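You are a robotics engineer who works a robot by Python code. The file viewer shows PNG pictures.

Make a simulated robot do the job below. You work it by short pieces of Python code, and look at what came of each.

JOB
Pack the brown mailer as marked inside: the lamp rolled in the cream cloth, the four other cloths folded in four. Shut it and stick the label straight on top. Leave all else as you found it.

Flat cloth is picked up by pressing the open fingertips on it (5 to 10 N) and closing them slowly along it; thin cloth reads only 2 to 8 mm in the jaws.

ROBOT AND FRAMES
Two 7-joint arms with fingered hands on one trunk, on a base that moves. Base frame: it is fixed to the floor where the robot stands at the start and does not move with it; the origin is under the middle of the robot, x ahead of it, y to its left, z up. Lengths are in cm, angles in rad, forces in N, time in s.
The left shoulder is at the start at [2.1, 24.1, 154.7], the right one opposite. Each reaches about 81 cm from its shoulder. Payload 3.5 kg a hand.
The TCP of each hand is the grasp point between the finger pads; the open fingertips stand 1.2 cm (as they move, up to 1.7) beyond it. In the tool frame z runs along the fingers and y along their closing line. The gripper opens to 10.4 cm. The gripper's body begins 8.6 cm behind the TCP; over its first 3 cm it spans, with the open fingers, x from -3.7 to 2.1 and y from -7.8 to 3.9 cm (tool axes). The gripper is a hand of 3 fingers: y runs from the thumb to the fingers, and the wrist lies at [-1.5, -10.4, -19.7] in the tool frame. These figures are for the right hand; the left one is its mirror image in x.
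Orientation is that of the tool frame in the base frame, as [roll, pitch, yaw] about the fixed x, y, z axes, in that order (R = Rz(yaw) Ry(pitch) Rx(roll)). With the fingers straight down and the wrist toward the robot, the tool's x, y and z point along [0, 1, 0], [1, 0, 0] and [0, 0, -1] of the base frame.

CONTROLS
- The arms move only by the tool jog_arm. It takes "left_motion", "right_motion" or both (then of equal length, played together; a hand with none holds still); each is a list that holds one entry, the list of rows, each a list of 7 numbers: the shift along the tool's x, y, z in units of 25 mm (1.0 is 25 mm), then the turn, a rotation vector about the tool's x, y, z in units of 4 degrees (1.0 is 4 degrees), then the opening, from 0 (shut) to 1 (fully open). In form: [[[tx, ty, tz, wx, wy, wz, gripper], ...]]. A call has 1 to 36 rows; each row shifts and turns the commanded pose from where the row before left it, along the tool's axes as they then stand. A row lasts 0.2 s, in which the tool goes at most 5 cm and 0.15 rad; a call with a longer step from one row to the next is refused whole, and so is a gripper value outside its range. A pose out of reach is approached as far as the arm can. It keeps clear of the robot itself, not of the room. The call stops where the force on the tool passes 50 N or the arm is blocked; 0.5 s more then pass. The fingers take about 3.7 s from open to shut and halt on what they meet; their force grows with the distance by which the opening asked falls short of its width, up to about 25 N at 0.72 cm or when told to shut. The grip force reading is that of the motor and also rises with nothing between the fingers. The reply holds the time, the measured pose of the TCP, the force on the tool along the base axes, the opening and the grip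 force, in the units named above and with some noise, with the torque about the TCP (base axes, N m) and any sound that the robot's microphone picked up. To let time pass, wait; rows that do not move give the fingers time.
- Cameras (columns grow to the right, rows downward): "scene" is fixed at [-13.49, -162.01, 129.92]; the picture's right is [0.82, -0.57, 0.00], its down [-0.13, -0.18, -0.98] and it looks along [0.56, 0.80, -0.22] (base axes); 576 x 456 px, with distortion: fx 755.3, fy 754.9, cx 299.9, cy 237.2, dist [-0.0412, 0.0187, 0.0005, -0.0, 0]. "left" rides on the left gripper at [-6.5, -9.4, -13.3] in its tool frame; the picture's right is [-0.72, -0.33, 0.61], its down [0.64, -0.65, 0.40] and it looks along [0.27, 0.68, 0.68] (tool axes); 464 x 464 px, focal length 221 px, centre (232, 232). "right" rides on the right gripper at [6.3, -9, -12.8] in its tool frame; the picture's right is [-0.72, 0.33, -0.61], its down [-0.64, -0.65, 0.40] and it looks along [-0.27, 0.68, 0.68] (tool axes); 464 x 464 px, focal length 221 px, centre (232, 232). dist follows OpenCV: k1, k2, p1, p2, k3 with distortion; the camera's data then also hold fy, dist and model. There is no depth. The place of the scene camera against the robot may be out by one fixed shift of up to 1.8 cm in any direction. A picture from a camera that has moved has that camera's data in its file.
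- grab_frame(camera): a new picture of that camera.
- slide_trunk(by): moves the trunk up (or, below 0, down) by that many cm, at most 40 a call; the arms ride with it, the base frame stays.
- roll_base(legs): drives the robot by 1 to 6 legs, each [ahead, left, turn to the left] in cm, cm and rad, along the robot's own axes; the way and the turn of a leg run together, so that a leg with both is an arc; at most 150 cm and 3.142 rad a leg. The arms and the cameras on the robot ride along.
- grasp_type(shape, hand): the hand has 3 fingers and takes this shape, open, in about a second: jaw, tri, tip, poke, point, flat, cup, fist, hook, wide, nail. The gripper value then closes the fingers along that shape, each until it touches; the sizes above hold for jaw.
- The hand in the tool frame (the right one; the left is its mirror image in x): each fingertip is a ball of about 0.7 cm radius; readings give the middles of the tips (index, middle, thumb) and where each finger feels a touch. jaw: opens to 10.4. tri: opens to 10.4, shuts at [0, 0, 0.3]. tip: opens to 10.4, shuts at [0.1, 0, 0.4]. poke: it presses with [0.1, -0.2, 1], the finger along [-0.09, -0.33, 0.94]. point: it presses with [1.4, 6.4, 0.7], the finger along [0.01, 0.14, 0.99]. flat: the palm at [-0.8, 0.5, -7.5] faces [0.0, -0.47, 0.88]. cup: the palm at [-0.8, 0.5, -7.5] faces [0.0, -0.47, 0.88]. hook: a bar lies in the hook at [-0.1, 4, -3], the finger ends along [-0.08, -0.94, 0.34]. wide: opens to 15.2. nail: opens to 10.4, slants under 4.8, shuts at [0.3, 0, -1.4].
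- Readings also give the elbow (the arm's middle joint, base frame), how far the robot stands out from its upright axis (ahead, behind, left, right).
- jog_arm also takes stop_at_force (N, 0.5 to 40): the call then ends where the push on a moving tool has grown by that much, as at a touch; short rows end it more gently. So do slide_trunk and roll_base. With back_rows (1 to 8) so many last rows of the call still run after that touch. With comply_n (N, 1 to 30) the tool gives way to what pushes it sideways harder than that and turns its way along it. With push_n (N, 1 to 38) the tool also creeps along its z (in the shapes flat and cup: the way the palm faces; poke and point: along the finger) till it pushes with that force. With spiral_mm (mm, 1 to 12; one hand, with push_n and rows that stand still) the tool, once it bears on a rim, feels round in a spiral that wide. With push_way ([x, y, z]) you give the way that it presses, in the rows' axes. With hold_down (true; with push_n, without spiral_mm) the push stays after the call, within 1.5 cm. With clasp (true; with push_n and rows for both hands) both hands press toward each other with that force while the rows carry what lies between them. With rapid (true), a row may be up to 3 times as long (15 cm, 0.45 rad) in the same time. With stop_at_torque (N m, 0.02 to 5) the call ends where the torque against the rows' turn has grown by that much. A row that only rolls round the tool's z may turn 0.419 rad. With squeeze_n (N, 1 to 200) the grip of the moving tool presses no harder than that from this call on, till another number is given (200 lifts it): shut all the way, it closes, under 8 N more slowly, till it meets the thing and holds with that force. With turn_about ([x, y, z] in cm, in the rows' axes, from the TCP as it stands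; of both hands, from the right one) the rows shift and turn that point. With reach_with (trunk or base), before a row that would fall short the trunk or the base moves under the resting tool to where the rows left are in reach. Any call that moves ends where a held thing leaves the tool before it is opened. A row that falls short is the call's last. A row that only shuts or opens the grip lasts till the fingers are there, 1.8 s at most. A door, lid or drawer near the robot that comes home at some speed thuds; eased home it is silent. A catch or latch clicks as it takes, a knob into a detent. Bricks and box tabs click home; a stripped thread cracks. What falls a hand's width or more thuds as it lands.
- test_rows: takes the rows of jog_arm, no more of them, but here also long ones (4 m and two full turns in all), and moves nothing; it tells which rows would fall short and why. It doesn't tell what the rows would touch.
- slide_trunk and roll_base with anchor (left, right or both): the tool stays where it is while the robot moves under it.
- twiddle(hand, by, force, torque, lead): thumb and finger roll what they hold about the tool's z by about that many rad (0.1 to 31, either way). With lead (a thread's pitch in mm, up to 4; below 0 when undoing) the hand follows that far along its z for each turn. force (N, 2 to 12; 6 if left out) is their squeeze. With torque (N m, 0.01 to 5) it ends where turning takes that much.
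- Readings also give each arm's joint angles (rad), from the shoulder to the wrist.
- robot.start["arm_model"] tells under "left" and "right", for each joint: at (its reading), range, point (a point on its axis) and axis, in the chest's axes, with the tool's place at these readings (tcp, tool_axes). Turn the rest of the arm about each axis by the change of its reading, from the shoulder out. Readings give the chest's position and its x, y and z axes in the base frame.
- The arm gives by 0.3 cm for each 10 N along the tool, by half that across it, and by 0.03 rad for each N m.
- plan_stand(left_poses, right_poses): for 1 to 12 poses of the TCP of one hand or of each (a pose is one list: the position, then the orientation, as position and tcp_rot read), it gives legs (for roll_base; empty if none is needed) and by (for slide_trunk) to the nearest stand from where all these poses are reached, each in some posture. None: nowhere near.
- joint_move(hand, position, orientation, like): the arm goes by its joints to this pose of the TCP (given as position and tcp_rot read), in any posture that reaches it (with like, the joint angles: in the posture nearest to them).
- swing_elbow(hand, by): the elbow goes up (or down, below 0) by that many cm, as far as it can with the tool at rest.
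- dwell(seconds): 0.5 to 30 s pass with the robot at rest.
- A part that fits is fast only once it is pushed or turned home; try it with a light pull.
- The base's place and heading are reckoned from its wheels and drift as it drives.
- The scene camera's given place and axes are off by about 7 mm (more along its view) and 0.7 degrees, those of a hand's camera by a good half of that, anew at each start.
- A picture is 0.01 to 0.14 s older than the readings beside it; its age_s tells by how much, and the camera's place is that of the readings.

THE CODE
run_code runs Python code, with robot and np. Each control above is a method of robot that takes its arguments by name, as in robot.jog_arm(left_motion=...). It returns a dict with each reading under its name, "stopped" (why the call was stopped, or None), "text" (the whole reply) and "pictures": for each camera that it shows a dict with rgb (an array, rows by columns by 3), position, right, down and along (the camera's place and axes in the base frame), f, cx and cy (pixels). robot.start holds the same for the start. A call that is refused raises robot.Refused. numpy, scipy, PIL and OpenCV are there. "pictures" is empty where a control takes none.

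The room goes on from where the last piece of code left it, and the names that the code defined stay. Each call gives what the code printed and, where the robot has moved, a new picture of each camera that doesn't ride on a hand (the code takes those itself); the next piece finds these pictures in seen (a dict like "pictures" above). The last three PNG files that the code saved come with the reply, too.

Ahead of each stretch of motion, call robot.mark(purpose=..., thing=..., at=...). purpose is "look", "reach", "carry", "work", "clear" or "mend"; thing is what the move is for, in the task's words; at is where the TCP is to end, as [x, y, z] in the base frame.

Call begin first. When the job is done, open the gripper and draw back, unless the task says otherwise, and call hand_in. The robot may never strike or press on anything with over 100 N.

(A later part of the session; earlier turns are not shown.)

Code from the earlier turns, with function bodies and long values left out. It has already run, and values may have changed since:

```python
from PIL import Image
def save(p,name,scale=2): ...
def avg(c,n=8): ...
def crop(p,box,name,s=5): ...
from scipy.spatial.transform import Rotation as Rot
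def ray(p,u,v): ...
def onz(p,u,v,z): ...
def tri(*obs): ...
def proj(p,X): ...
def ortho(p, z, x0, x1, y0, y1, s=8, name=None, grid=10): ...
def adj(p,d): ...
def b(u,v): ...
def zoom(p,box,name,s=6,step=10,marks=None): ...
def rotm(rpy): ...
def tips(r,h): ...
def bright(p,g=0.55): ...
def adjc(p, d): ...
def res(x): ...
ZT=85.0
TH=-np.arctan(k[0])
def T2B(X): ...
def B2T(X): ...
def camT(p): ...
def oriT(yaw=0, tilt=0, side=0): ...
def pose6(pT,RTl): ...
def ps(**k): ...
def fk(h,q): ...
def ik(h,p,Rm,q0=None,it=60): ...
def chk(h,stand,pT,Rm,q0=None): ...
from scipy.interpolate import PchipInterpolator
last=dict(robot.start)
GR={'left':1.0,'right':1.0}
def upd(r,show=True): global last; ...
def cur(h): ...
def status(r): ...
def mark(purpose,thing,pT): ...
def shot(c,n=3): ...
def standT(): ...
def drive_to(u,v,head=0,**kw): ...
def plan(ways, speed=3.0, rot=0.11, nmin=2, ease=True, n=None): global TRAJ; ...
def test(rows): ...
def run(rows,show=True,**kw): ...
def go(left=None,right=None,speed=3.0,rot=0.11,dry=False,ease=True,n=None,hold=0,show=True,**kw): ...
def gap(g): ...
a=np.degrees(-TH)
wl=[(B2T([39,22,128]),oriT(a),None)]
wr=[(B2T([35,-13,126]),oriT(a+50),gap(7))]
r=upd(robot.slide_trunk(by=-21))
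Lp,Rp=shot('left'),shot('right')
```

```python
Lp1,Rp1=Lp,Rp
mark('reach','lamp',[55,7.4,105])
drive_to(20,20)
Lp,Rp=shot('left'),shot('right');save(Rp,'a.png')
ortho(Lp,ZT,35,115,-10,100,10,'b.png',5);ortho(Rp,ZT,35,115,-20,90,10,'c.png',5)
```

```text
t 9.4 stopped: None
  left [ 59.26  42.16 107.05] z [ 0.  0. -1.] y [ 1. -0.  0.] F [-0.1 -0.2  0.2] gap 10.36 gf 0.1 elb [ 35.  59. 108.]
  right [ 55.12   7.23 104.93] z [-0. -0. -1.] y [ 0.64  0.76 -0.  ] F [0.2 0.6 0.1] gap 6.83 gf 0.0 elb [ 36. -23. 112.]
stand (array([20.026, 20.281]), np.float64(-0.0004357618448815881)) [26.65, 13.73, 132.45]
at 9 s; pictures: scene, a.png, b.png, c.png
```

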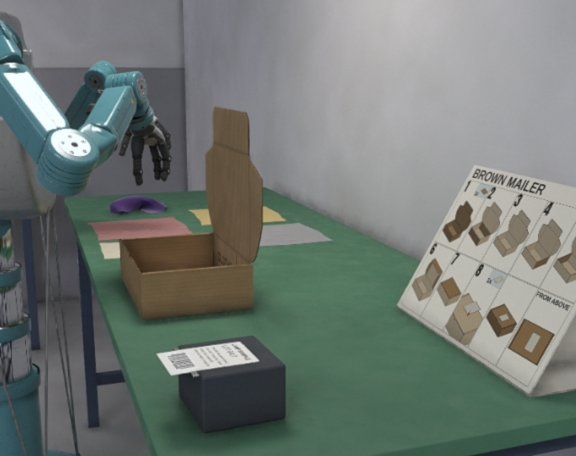

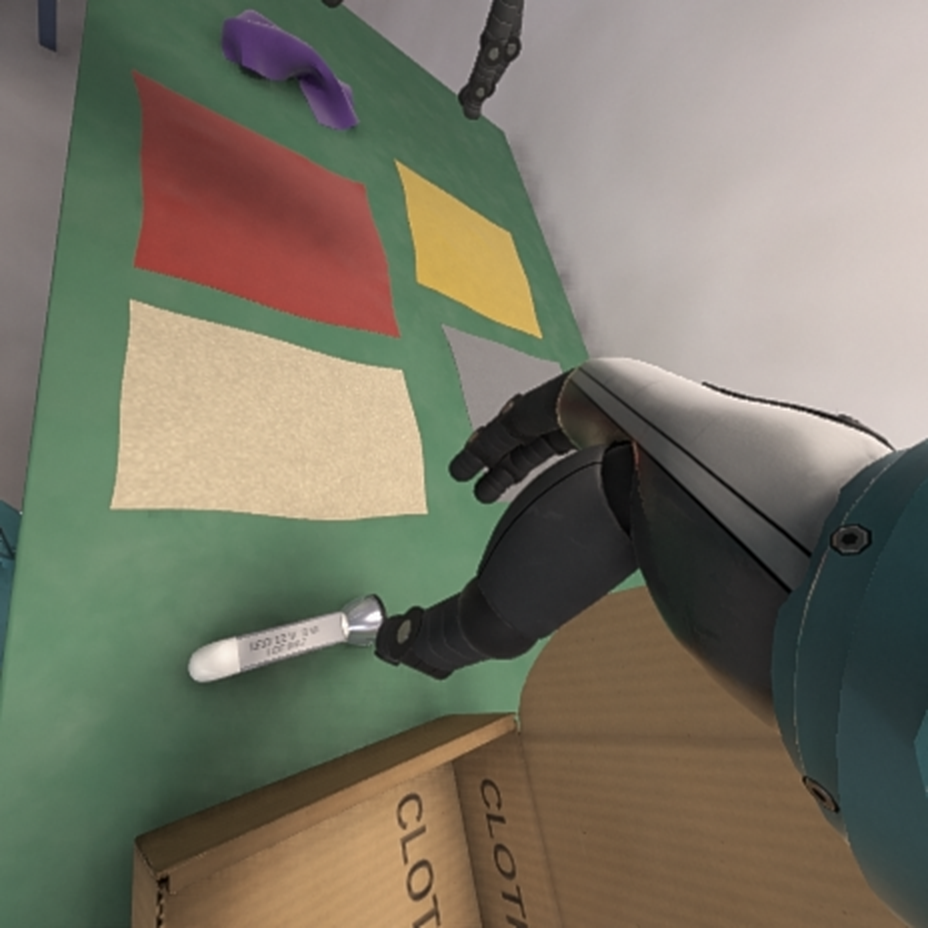

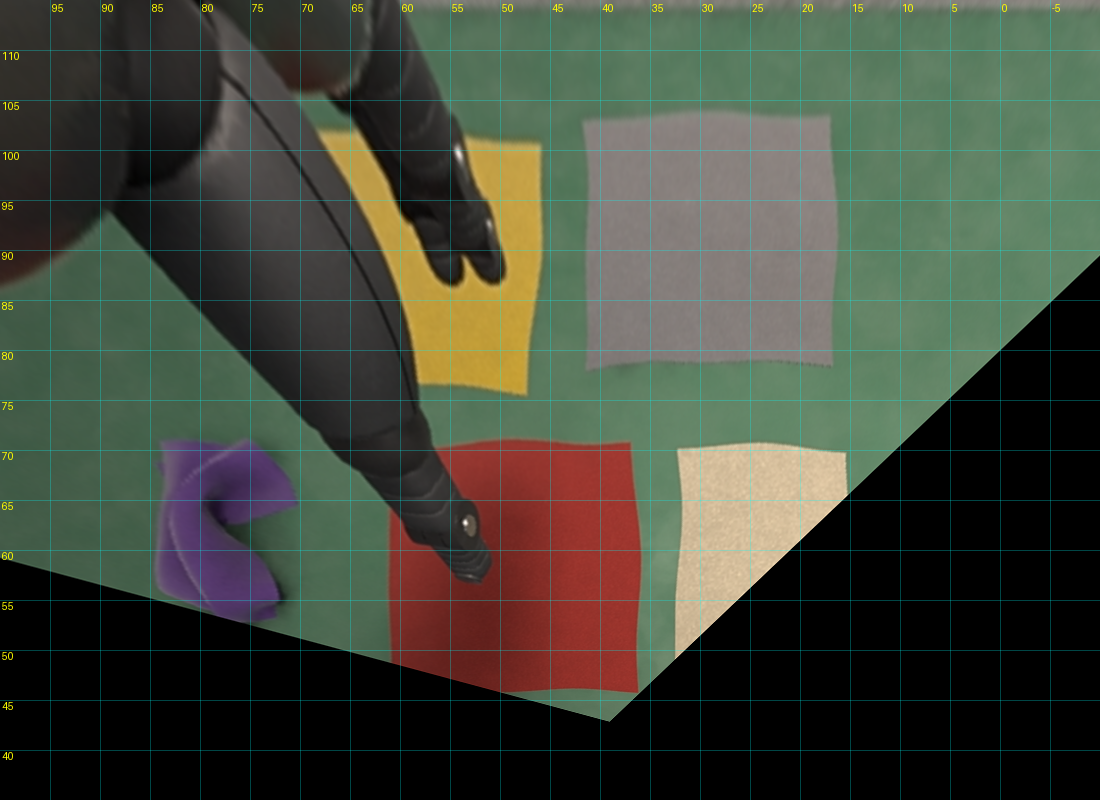

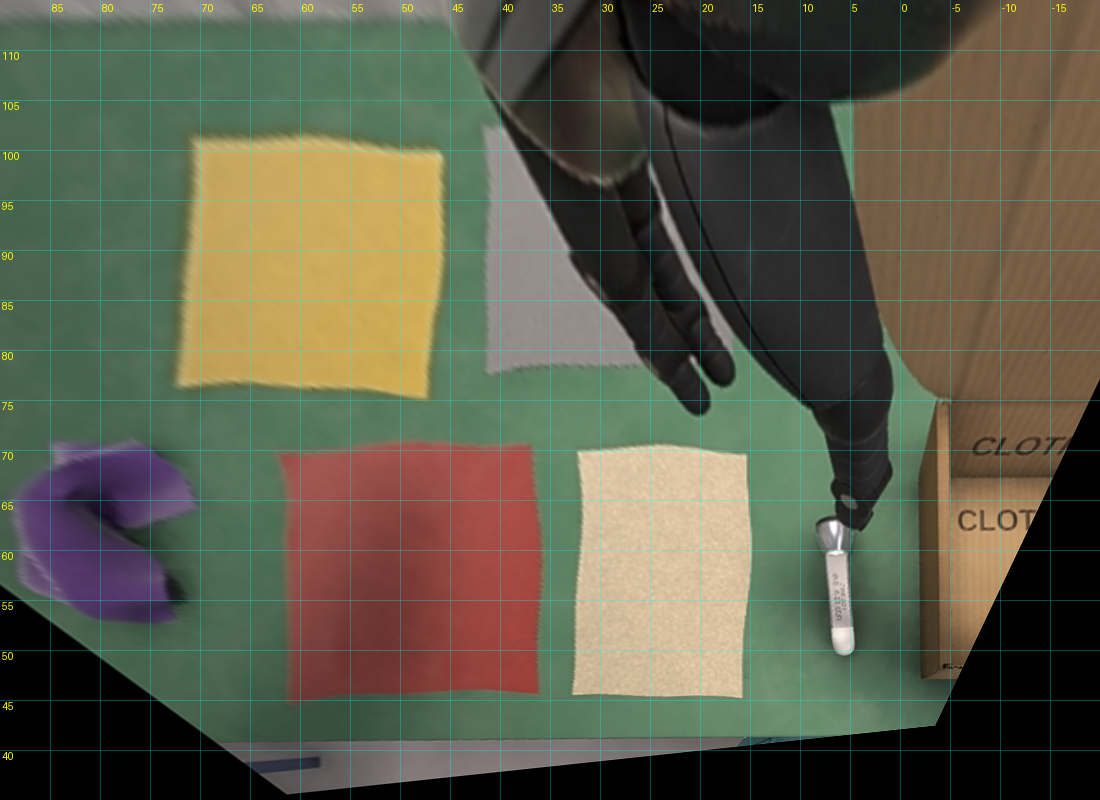

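```python
zoom(Rp,(85,280,205,355),'a.png',9,10);zoom(Lp1,(380,78,464,155),'b.png',10,10)
ortho(Rp,ZT+1.3,46,68,-4,18,40,'c.png',1)
```

```text
at 9 s; pictures: a.png, b.png, c.png
```

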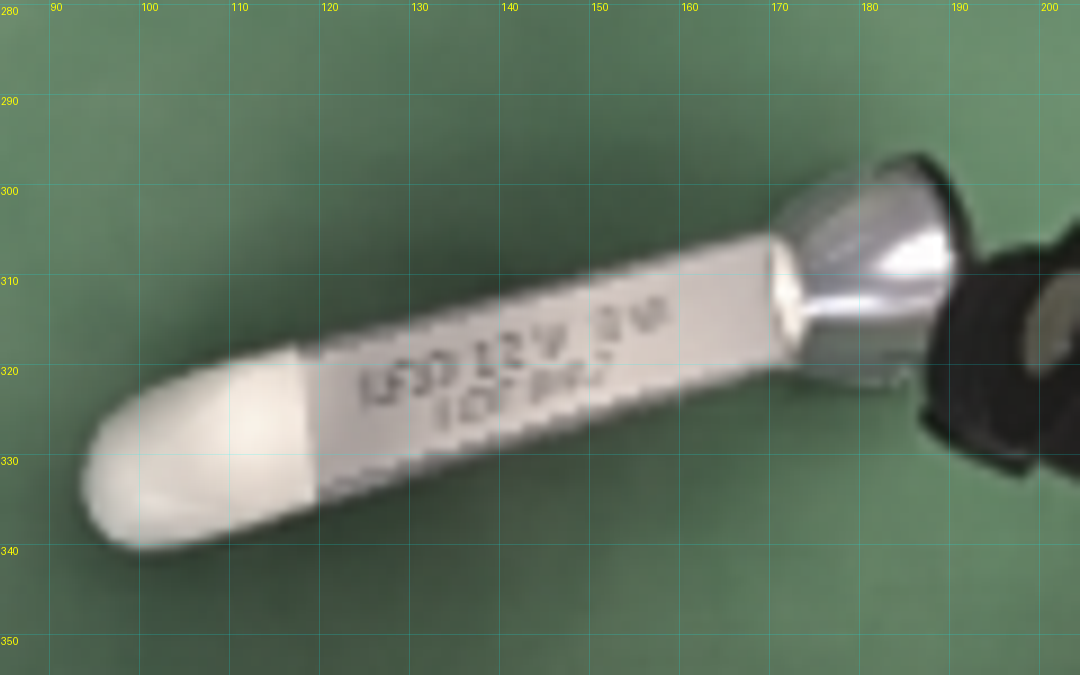

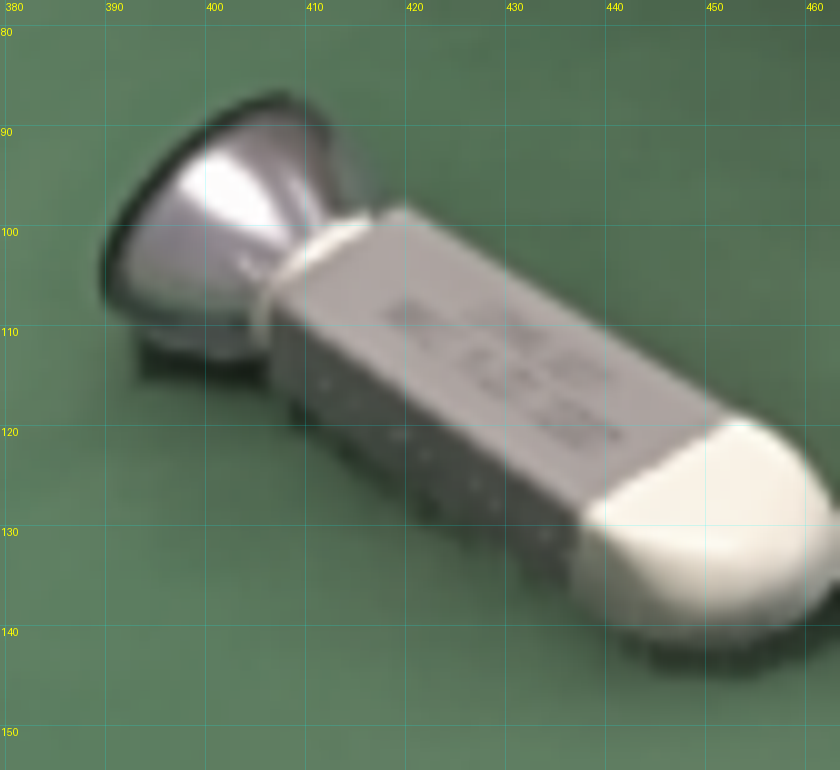

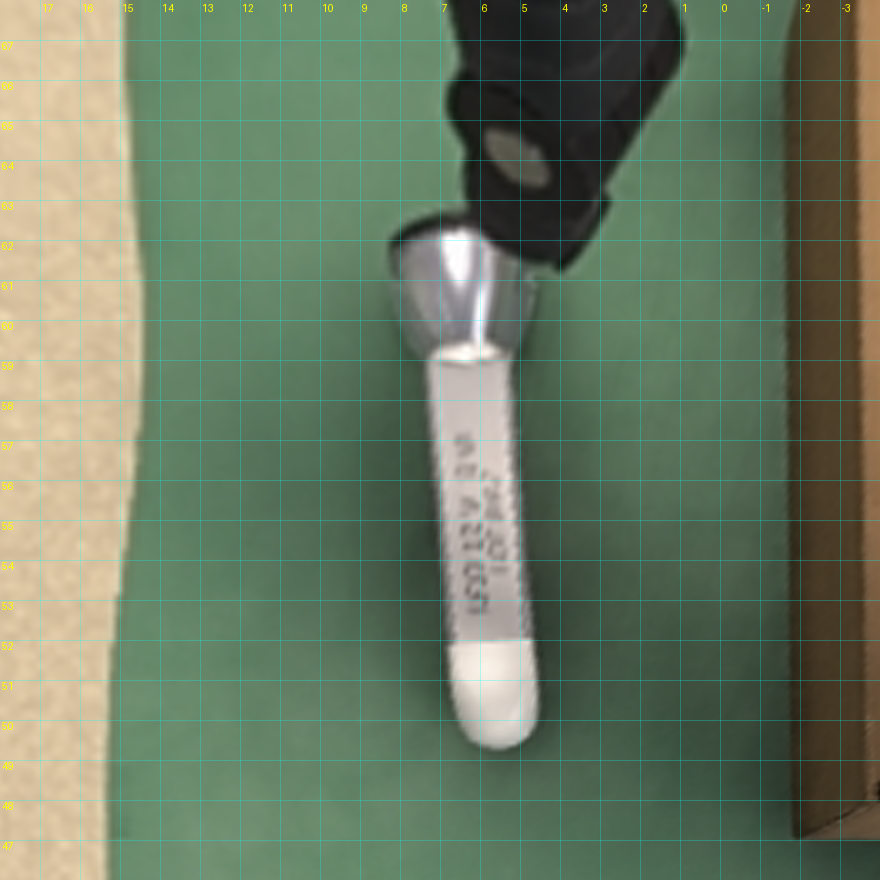

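```python
print(last['right_fingertips'])
print(tri((Rp,117.5,318),(Lp1,438,129)),tri((Rp,119.5,335.5),(Lp1,453,119)),tri((Rp,170,305.5),(Lp1,407,107)),tri((Rp,172,320),(Lp1,420,98)))
wr=[([55.8,6.0,93],oriT(94),gap(4.6)),([55.8,6.0,86.9],None,None)]
r=go(right=wr,speed=2.5,dry=True)
if 'every row' in r['text']:
    mark('reach','lamp',wr[-1][0]);go(right=wr,speed=2.5)
    print(last['right_fingertips'])
    save(shot('right'),'a.png')
```

```text
[[0.59, 4.15, 0.44], [-1.1, 4.13, 0.38], [-0.04, -4.29, 0.37]]
(array([51.66,  6.65, 86.67]), [0.17, 0.17]) (array([51.89,  4.64, 86.64]), [0.08, 0.08]) (array([58.43,  7.09, 87.11]), [0.22, 0.22]) (array([58.54,  5.14, 87.13]), [0.15, 0.15])
TEST 13 rows: every row is in reach
right fingertips at the last pose, as now bent (base frame): [[55.7, -4.8, 86.5], [57.3, -5.1, 86.5], [54.6, -13.2, 86.6]]
t 12.4 stopped: None
  left [ 59.32  42.19 107.03] z [ 0.  0. -1.] y [ 1. -0.  0.] F [-0.2 -0.1  0.2] gap 10.36 gf 0.1 elb [ 35.  59. 108.]
  right [55.83  6.05 86.83] z [-0.  0. -1.] y [-0.07  1.    0.  ] F [-0.1 -0.1  0.2] gap 4.65 gf 0.1 elb [ 36. -21. 110.]
  > right joints allow a turn about the tool's z of: [2.094, -2.793]
[[0.62, 3.06, 0.4], [-1.11, 3.13, 0.4], [-0.05, -3.15, 0.31]]
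at 12 s; pictures: scene, a.png
```

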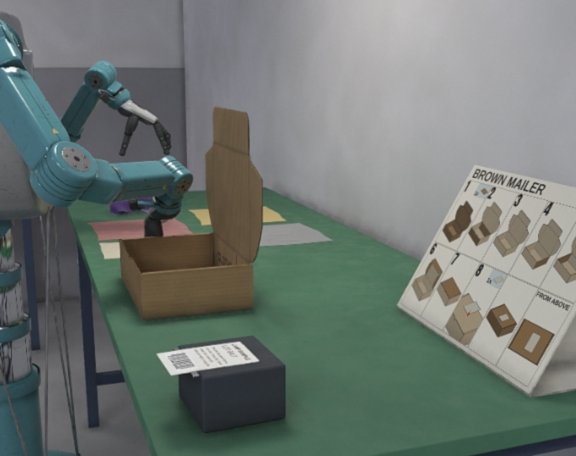

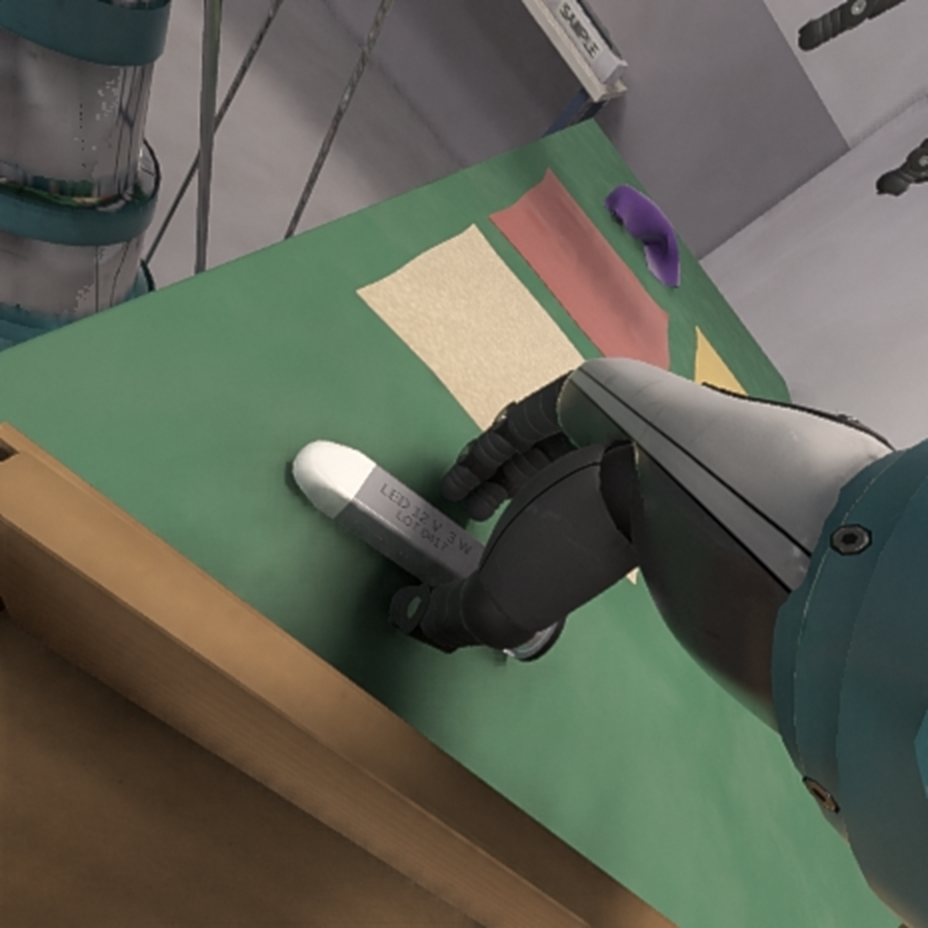

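```python
def grip(left=None,right=None,nrows=1,**kw):
    rows={h:[[0,0,0,0,0,0,float(g)]]*nrows for h,g in(('left',left),('right',right)) if g is not None}
    return run(rows,**kw)
mark('reach','lamp',[55.8,6.0,86.5])
rows=plan({'right':[([55.8,6.0,86.5],None,gap(3.6))]},n=2);rows['right']+=[[0,0,0,0,0,0,0]]*2
run(rows,squeeze_n=10);print(last['right_fingertips'])
save(shot('right'),'a.png')
```

```text
t 15.0 stopped: None
  left [ 59.32  42.19 107.03] z [ 0. -0. -1.] y [ 1. -0.  0.] F [-0.1 -0.1  0.1] gap 10.36 gf 0.1 elb [ 35.  59. 108.]
  right [55.8   5.98 86.57] z [-0.  0. -1.] y [-0.07  1.    0.  ] F [0.3 0.3 1.9] gap 1.69 gf 10.1 elb [ 36. -21. 110.]
  > left_mean force: [-0.05, -0.04, 0.11]
  > right_mean force: [0.28, -0.03, 1.23]
  > right_touch: [[0.59, 0.88, 0.39], [-1.15, 0.87, 0.39], [0.1, -1.23, 0.3]]
  > right joints allow a turn about the tool's z of: [2.094, -2.793]
[[0.6, 1.44, 0.39], [-1.05, 1.5, 0.42], [-0.06, -1.7, 0.29]]
at 15 s; pictures: scene, a.png
```

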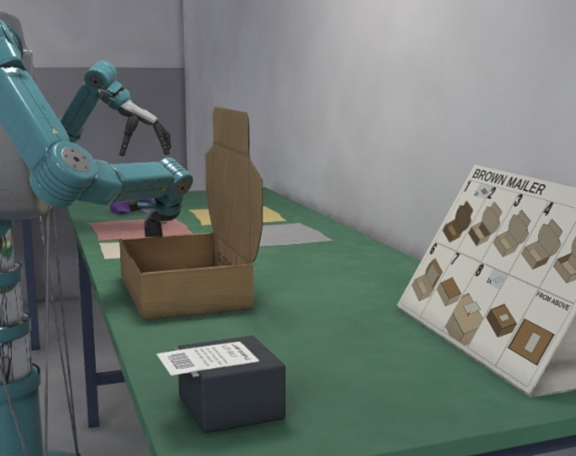

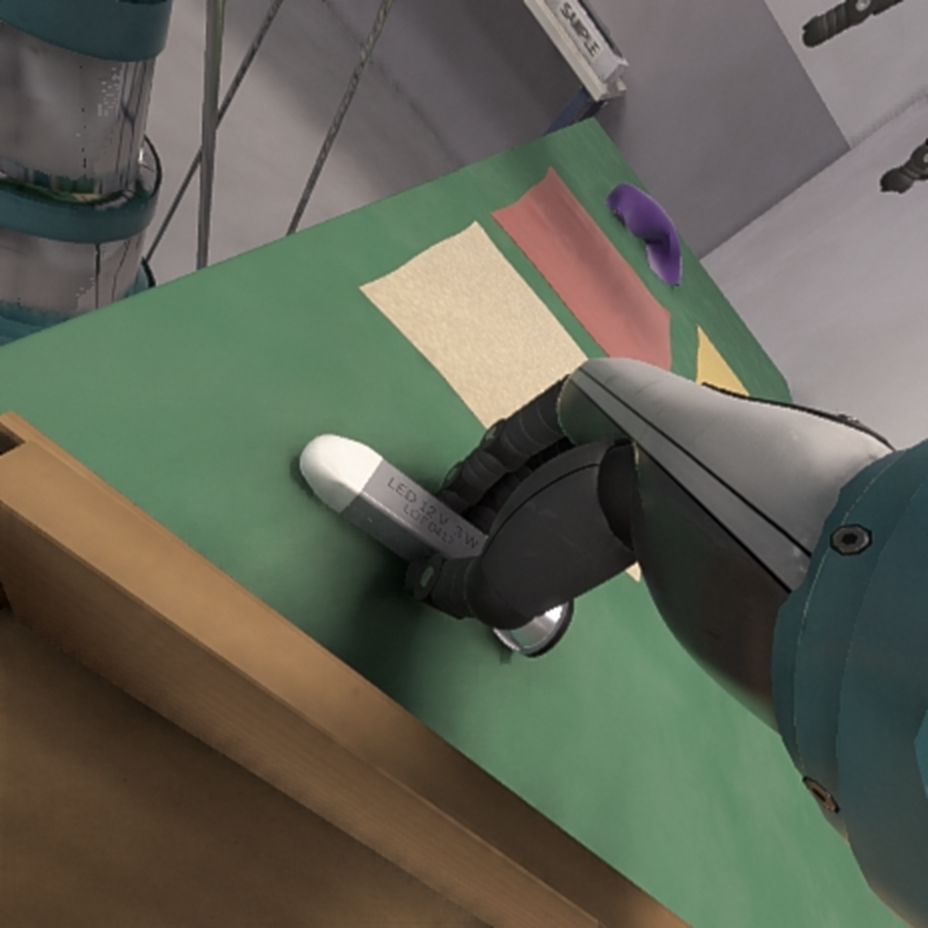

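```python
wr=[([55.7,7.5,90.5],oriT(88),None),([54.0,22.5,90.0],oriT(8),None),([53.8,23.8,86.85],oriT(0),None)]
r=go(right=wr,speed=2.5,dry=True)
if 'every row' in r['text']:
    mark('carry','lamp',wr[-1][0]);go(right=wr,speed=2.5,hold=2)
    Rp=shot('right');save(Rp,'a.png');save(shot('left'),'b.png')
```

```text
TEST 18 rows: every row is in reach
right fingertips at the last pose, as now bent (base frame): [[59.7, 8.9, 86.4], [59.3, 7.2, 86.4], [56.5, 9.1, 86.5]]
t 19.0 stopped: None
  left [ 59.31  42.2  107.  ] z [-0.  0. -1.] y [ 1. -0. -0.] F [-0.7 -0.2 -0.1] gap 10.36 gf 0.1 elb [ 35.  59. 108.]
  right [53.75 23.88 86.76] z [-0. -0. -1.] y [ 1.    0.01 -0.  ] F [0.1 0.5 0.2] gap 1.62 gf 9.9 elb [ 28.  -0. 102.]
  > left_mean force: [-0.2, 0.04, -0.02]
  > right_mean force: [0.35, 0.41, -0.18]
  > right_touch: [[0.57, 0.91, 0.42], [-1.06, 0.9, 0.36], [-0.05, -1.18, 0.32]]
  > right joints allow a turn about the tool's z of: [0.0, -4.189]
at 19 s; pictures: scene, a.png, b.png
```

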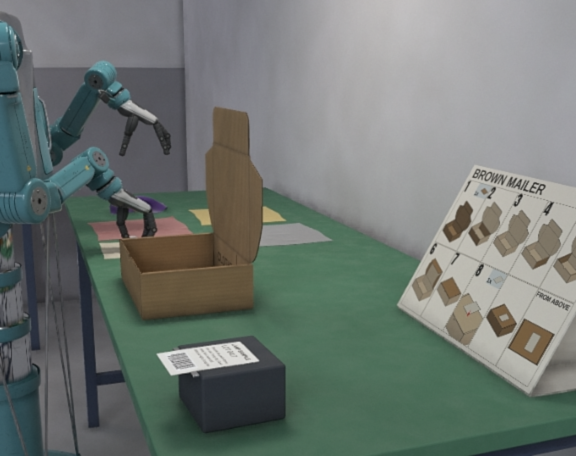

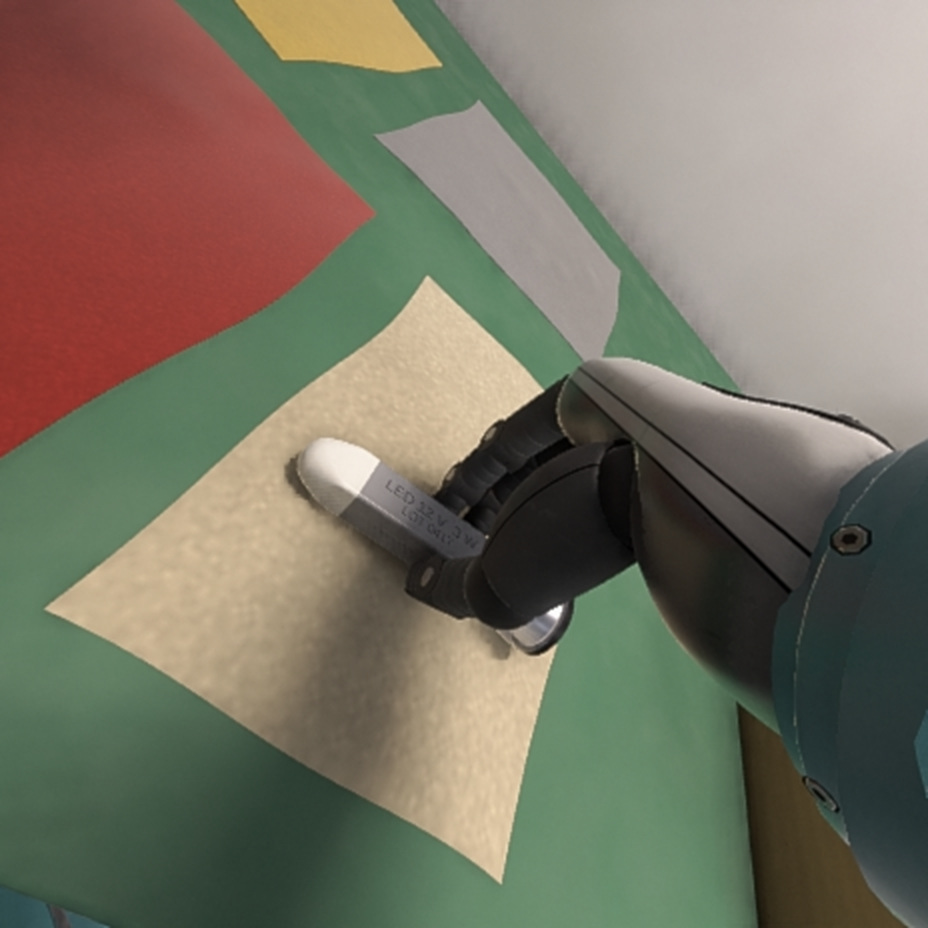

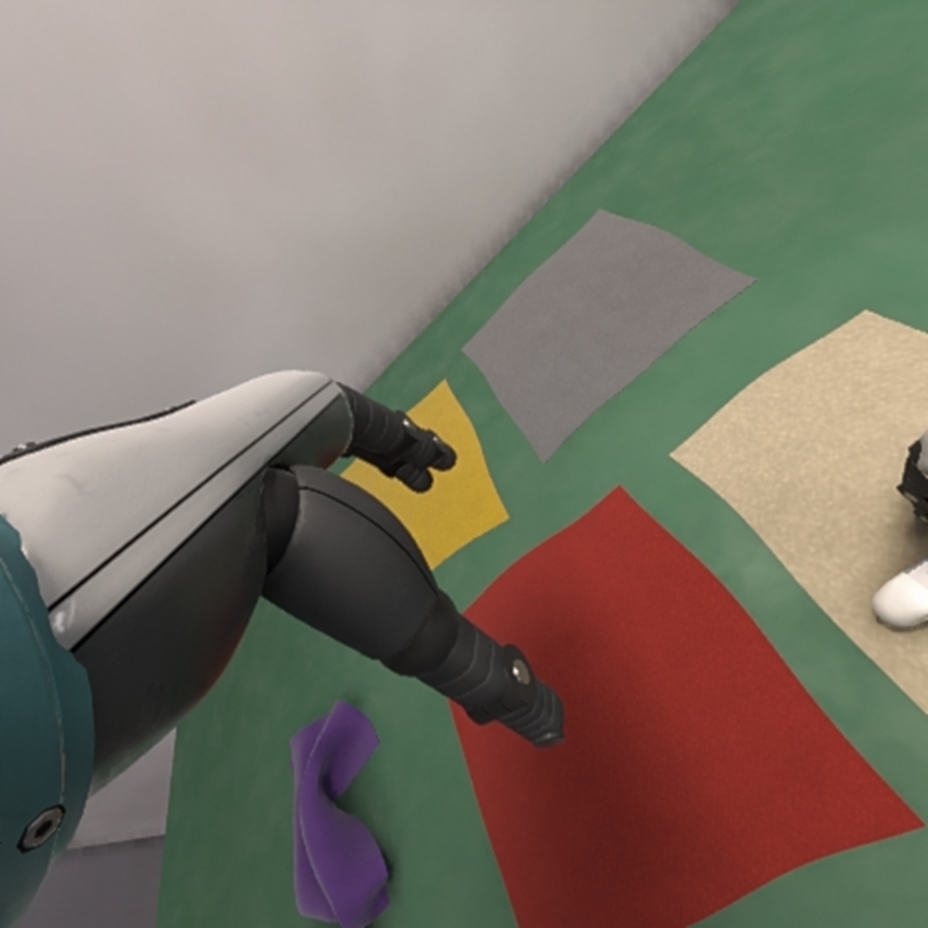

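```python
ortho(Rp,ZT+.1,40,75,8,40,25,'a.png',1)
wr=[([53.8,23.8,87.0],None,gap(3.2)),([54,22,92.5],oriT(5),gap(4)),([58,9,101],oriT(45),gap(4)),([58,9,101],None,None),([58,9,101],None,None)]
wl=[([58,42,105.5],oriT(-8),gap(9)),([55,41,102],oriT(-25),gap(7.5)),([49,31,95],oriT(-68),gap(5.3)),([46.7,24.2,89.5],oriT(-90),gap(4)),([46.7,24.2,86.7],None,None)]
r=go(wl,wr,dry=True)
```

```text
TEST 22 rows: every row is in reach
left fingertips at the last pose, as now bent (base frame): [[49.3, 5.5, 86.5], [51.0, 4.9, 86.4], [53.0, 16.6, 86.5]]
right fingertips at the last pose, as now bent (base frame): [[59.2, -5.6, 100.7], [60.1, -7.0, 100.7], [56.7, -7.6, 100.8]]
at 19 s; pictures: scene, a.png
```

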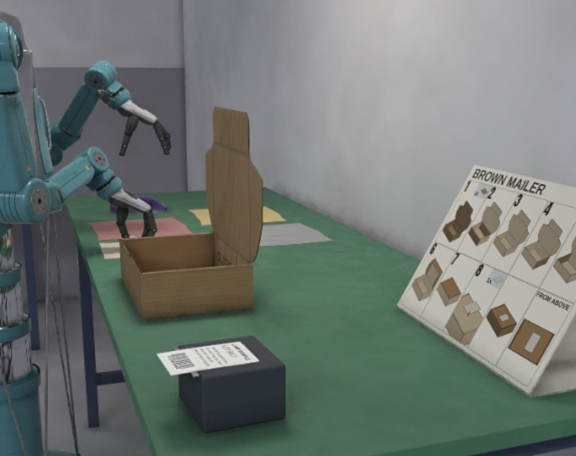

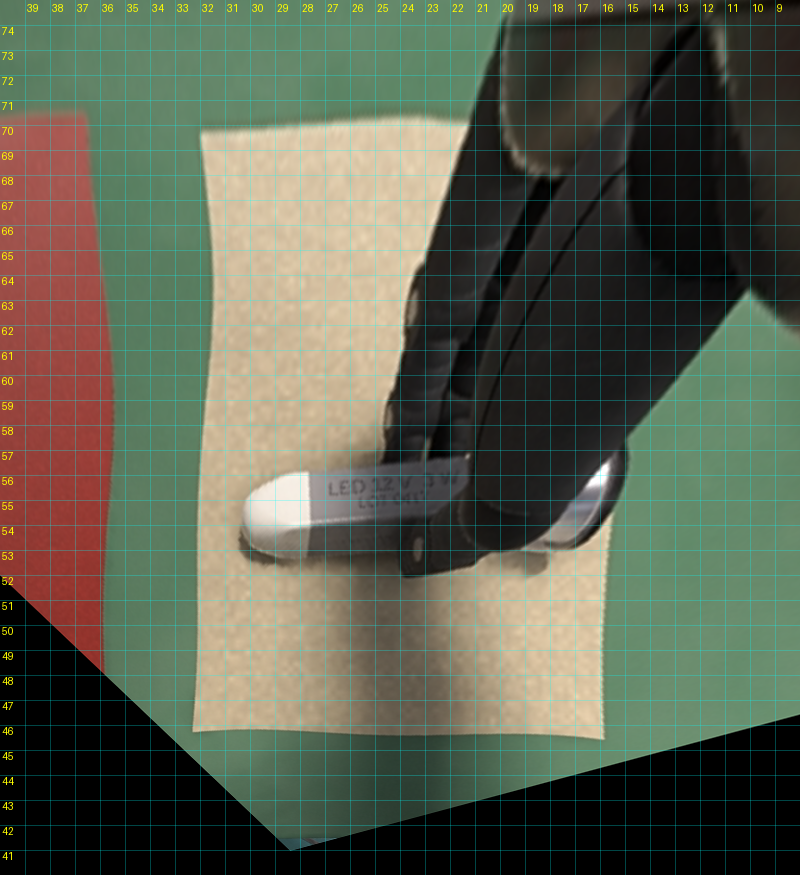

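```python
mark('clear','lamp',cur('right')[0]);grip(right=gap(3.4),show=False)
wr=[([54,22,92.5],oriT(5),gap(4)),([57,12,100],oriT(38),gap(4)),([58,9,101],oriT(45),None),([58,9,101],None,None)]
wl=[([56,42,103],oriT(-20),gap(8)),([49,31,95],oriT(-68),gap(5.3)),([46.8,24.2,89.5],oriT(-90),gap(4)),([46.8,24.2,86.7],None,None)]
mark('reach','cream cloth',wl[-1][0]);go(wl,wr)
print(last['left_fingertips'])
Lp,Rp=shot('left'),shot('right');save(Lp,'a.png');save(Rp,'b.png')
```

```text
t 24.2 stopped: None
  left [46.8  24.22 86.66] z [ 0. -0. -1.] y [ 0. -1.  0.] F [0.5 0.1 0.6] gap 4.13 gf 0.0 elb [ 31.  56. 105.]
  right [ 57.97   8.94 101.01] z [ 0. -0. -1.] y [0.71 0.7  0.  ] F [-0.1  0.5 -0.2] gap 3.93 gf 0.0 elb [ 35. -18. 108.]
  > left joints allow a turn about the tool's z of: [3.665, -1.047]
  > right joints allow a turn about the tool's z of: [1.222, -3.665]
[[-0.62, 2.71, 0.35], [1.14, 2.85, 0.42], [-0.02, -2.8, 0.32]]
at 24 s; pictures: scene, a.png, b.png
```

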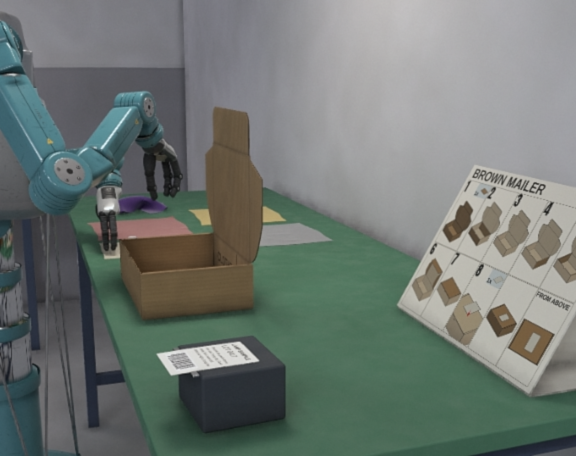

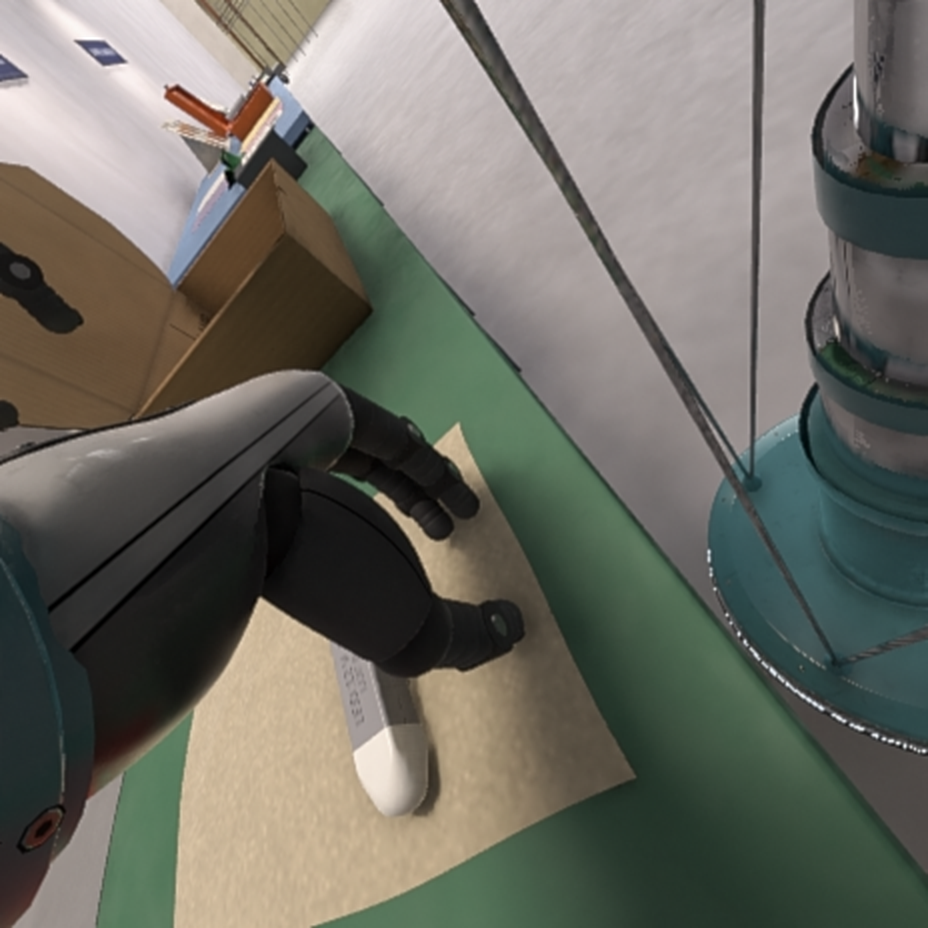

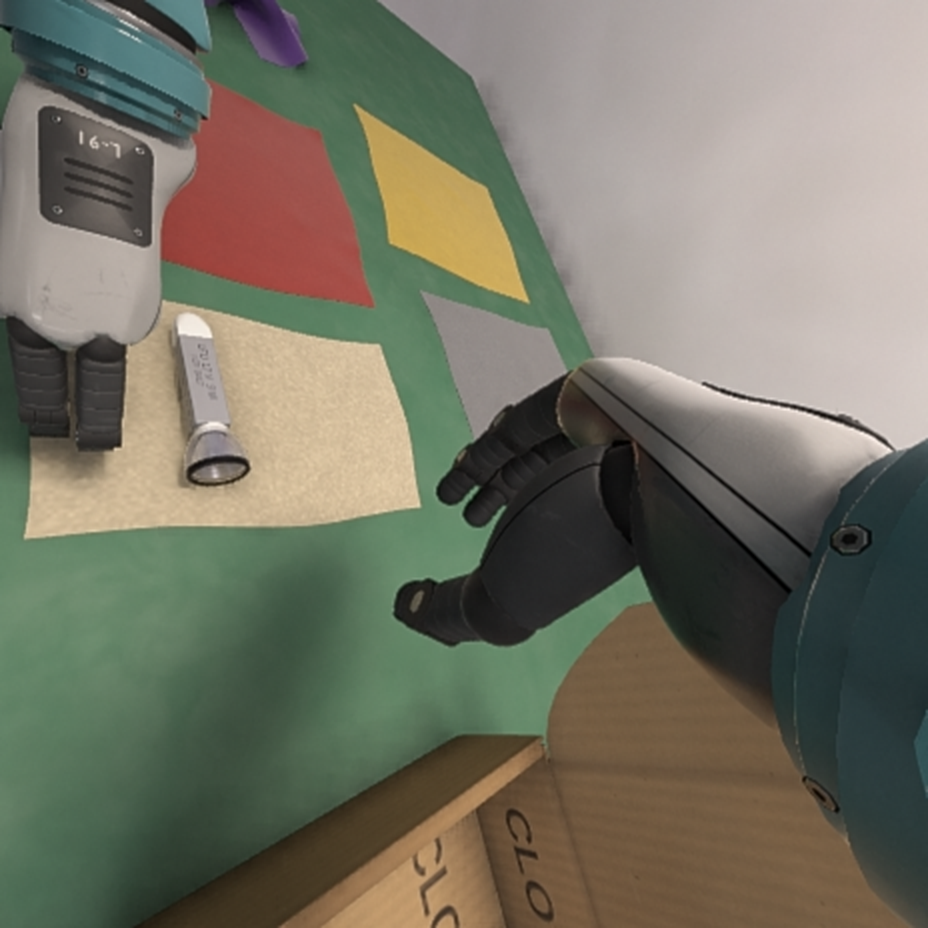

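```python
def pinch(hands,push=7,pre=5,step=0.35,shift=None,**kw):
    # shift: {hand: total tool-y shift in cm during the closing}
    g0=max(GR[h] for h in hands);n=int(np.ceil(g0*10.36/step));rows={}
    for h in hands:
        dy=(shift or {}).get(h,0)/2.5/n
        rows[h]=[[0,0,0,0,0,0,GR[h]]]*pre+[[0,dy,0,0,0,0,GR[h]*(1-(i+1)/n)] for i in range(n)]+[[0,0,0,0,0,0,0]]*2
    return run(rows,push_n=push,**kw)
mark('work','cream cloth',[46.8,24.2,86.1])
pinch(['left']);print(last['left_fingertips'])
Lp,Rp=shot('left'),shot('right');save(Lp,'a.png');save(Rp,'b.png')
```

```text
t 31.3 stopped: None
  left [46.76 24.11 86.13] z [ 0.   -0.01 -1.  ] y [ 0.   -1.    0.01] F [ 2.  -1.5  7.6] gap 0.22 gf 25.1 elb [ 31.  56. 105.]
  right [ 57.93   8.96 101.03] z [ 0. -0. -1.] y [0.71 0.7  0.  ] F [ 0.2  0.5 -0.1] gap 3.93 gf 0.0 elb [ 35. -18. 108.]
  > left_mean force: [0.2, 0.03, 6.47]
  > left_touch: [[-0.79, 0.97, 1.18], -, -]
  > right_mean force: [0.01, 0.53, -0.16]
  > left joints allow a turn about the tool's z of: [3.665, -1.222]
[[-0.44, 0.86, 0.38], [1.12, 0.23, 0.19], [-0.15, -0.31, 0.11]]
at 32 s; pictures: scene, a.png, b.png
```

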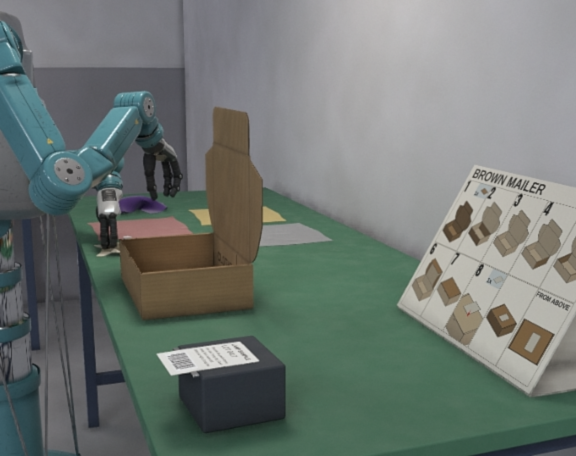

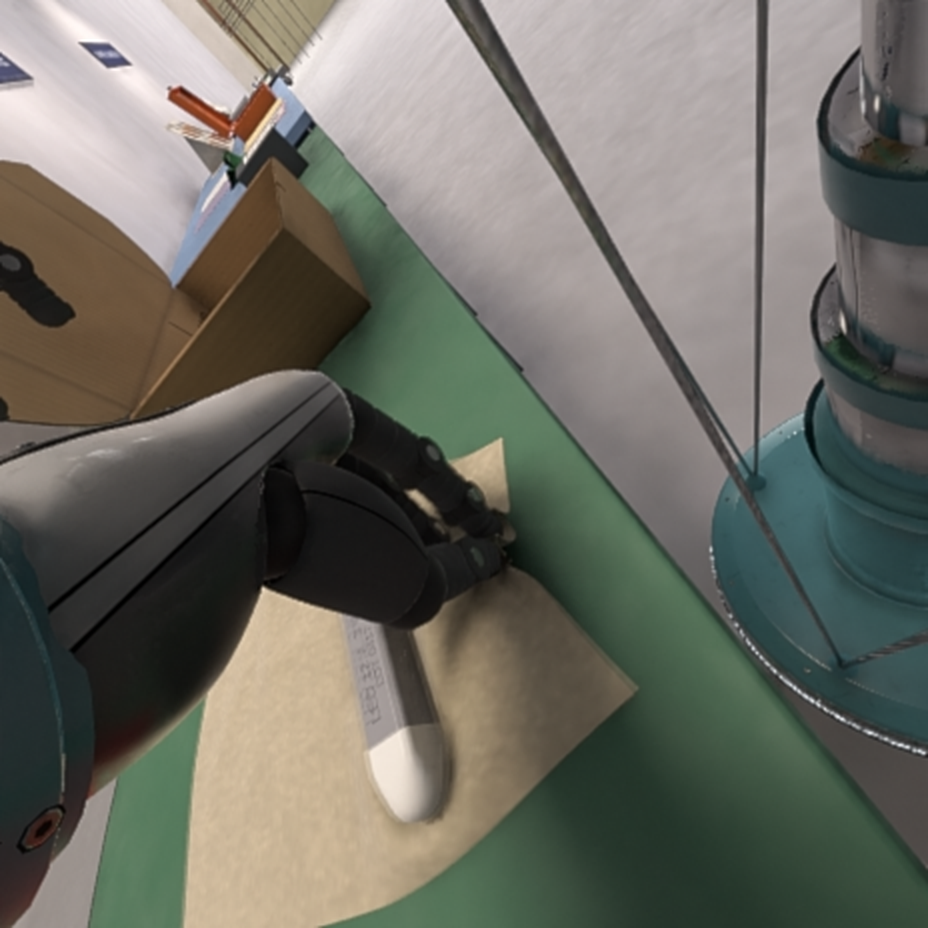

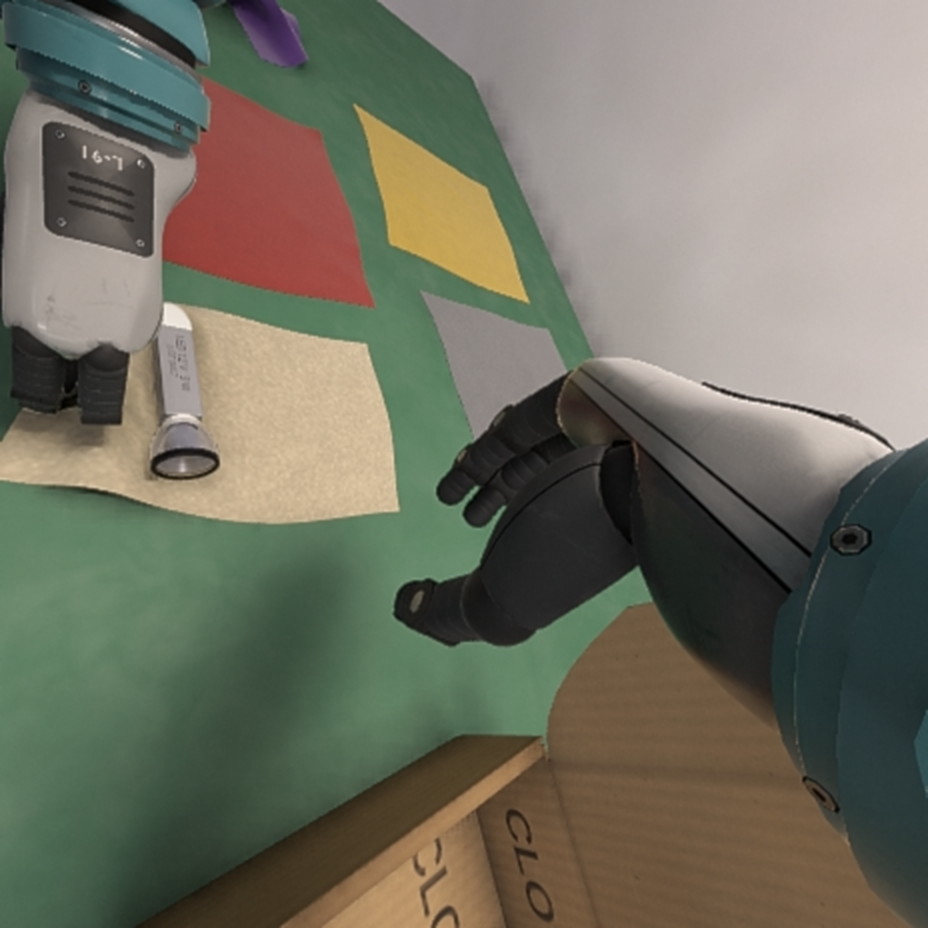

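```python
def two(z=ZT+.1,box=(38,75,8,40),s=20,grid=2,name='c.png',cams=None):
    ims=[ortho(p,z,*box,s,None,grid) for p in (cams or (Lp,Rp))]
    W=Image.new('RGB',(sum(i.width for i in ims),ims[0].height));x=0
    for i in ims: W.paste(i,(x,0));x+=i.width
    W.save(name)
two();zoom(bright(Lp,.7),(170,190,330,360),'a.png',6,0)
print(onz(Rp,92,231,86.75),onz(Rp,86,153,86.5),onz(Lp,204,411,86.1))
```

```text
[52.192 19.001 86.75 ] [52.549 30.725 86.5  ] [52.646 30.625 86.1  ]
at 32 s; pictures: c.png, a.png
```

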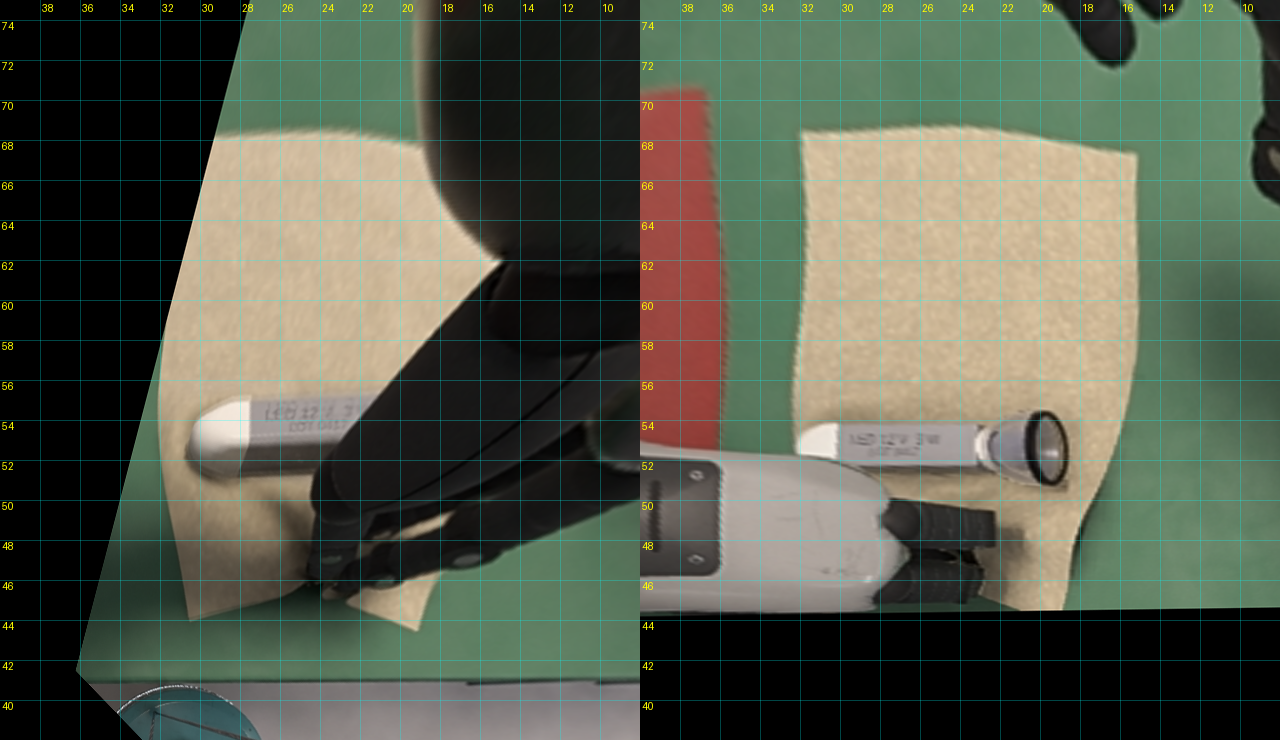

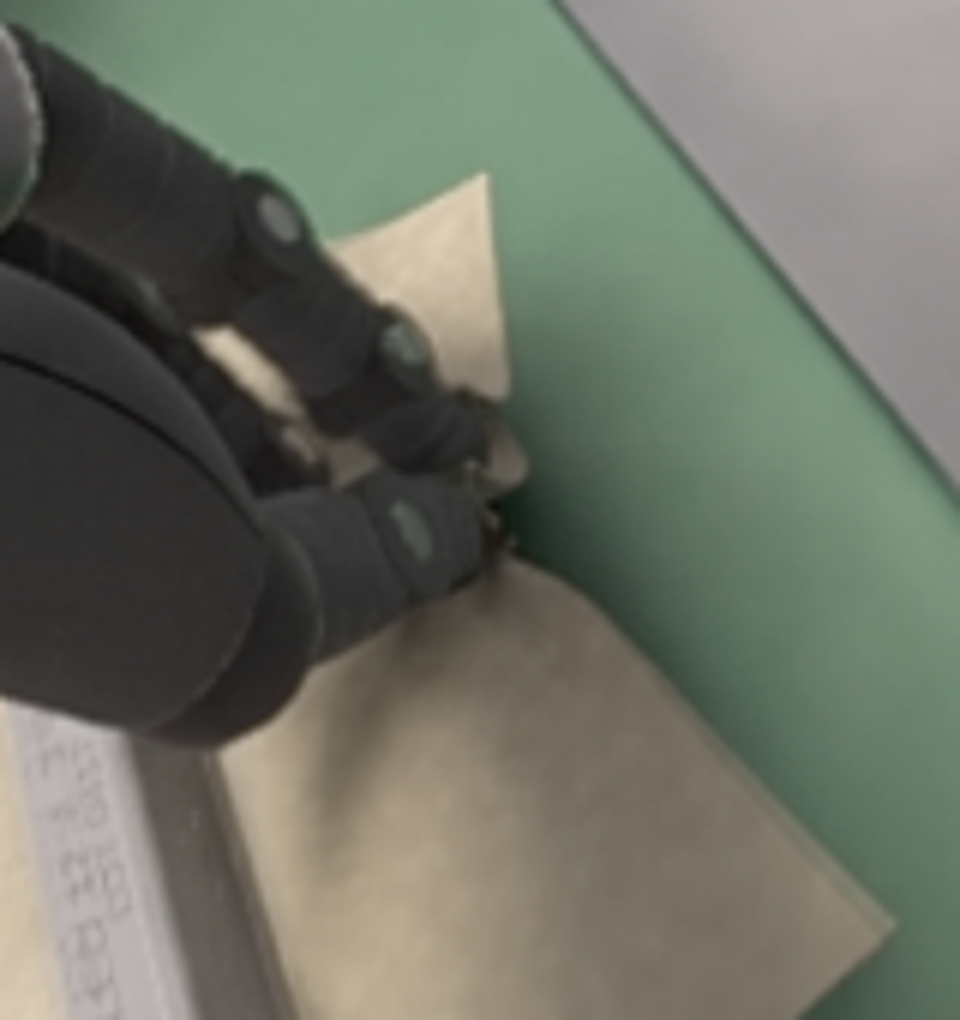

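```python
wl=[([47.4,24.2,89.2],None,None),([50.2,24.2,91.0],None,None),([54.2,24.2,90.2],None,None)]
mark('work','cream cloth',wl[-1][0]);go(wl,speed=1.2)
def look(n=3):
    global Lp,Rp
    Lp,Rp=shot('left',n),shot('right',n)
def both(name='a.png',bl=(0,0,464,464),br=(0,0,464,464),s=2,g=0.8):
    ims=[Image.fromarray(bright(p,g)['rgb']).crop(b) for p,b in((Lp,bl),(Rp,br))]
    ims=[i.resize((int(i.width*s),int(i.height*s)),Image.BICUBIC) for i in ims]
    W=Image.new('RGB',(sum(i.width for i in ims),max(i.height for i in ims)));x=0
    for i in ims: W.paste(i,(x,0));x+=i.width
    W.save(name)
look();both('a.png',(130,160,400,464),(0,100,240,320),3)
```

```text
t 34.4 stopped: None
  left [54.23 24.21 89.8 ] z [ 0. -0. -1.] y [ 0. -1.  0.] F [-0.1 -0.4  0.3] gap 0.0 gf 24.7 elb [ 36.  55. 106.]
  right [ 57.98   8.97 101.01] z [ 0. -0. -1.] y [0.71 0.7  0.  ] F [0.  0.3 0.2] gap 3.93 gf 0.0 elb [ 35. -18. 108.]
  > left joints allow a turn about the tool's z of: [2.269, -1.571]
at 35 s; pictures: scene, a.png
```

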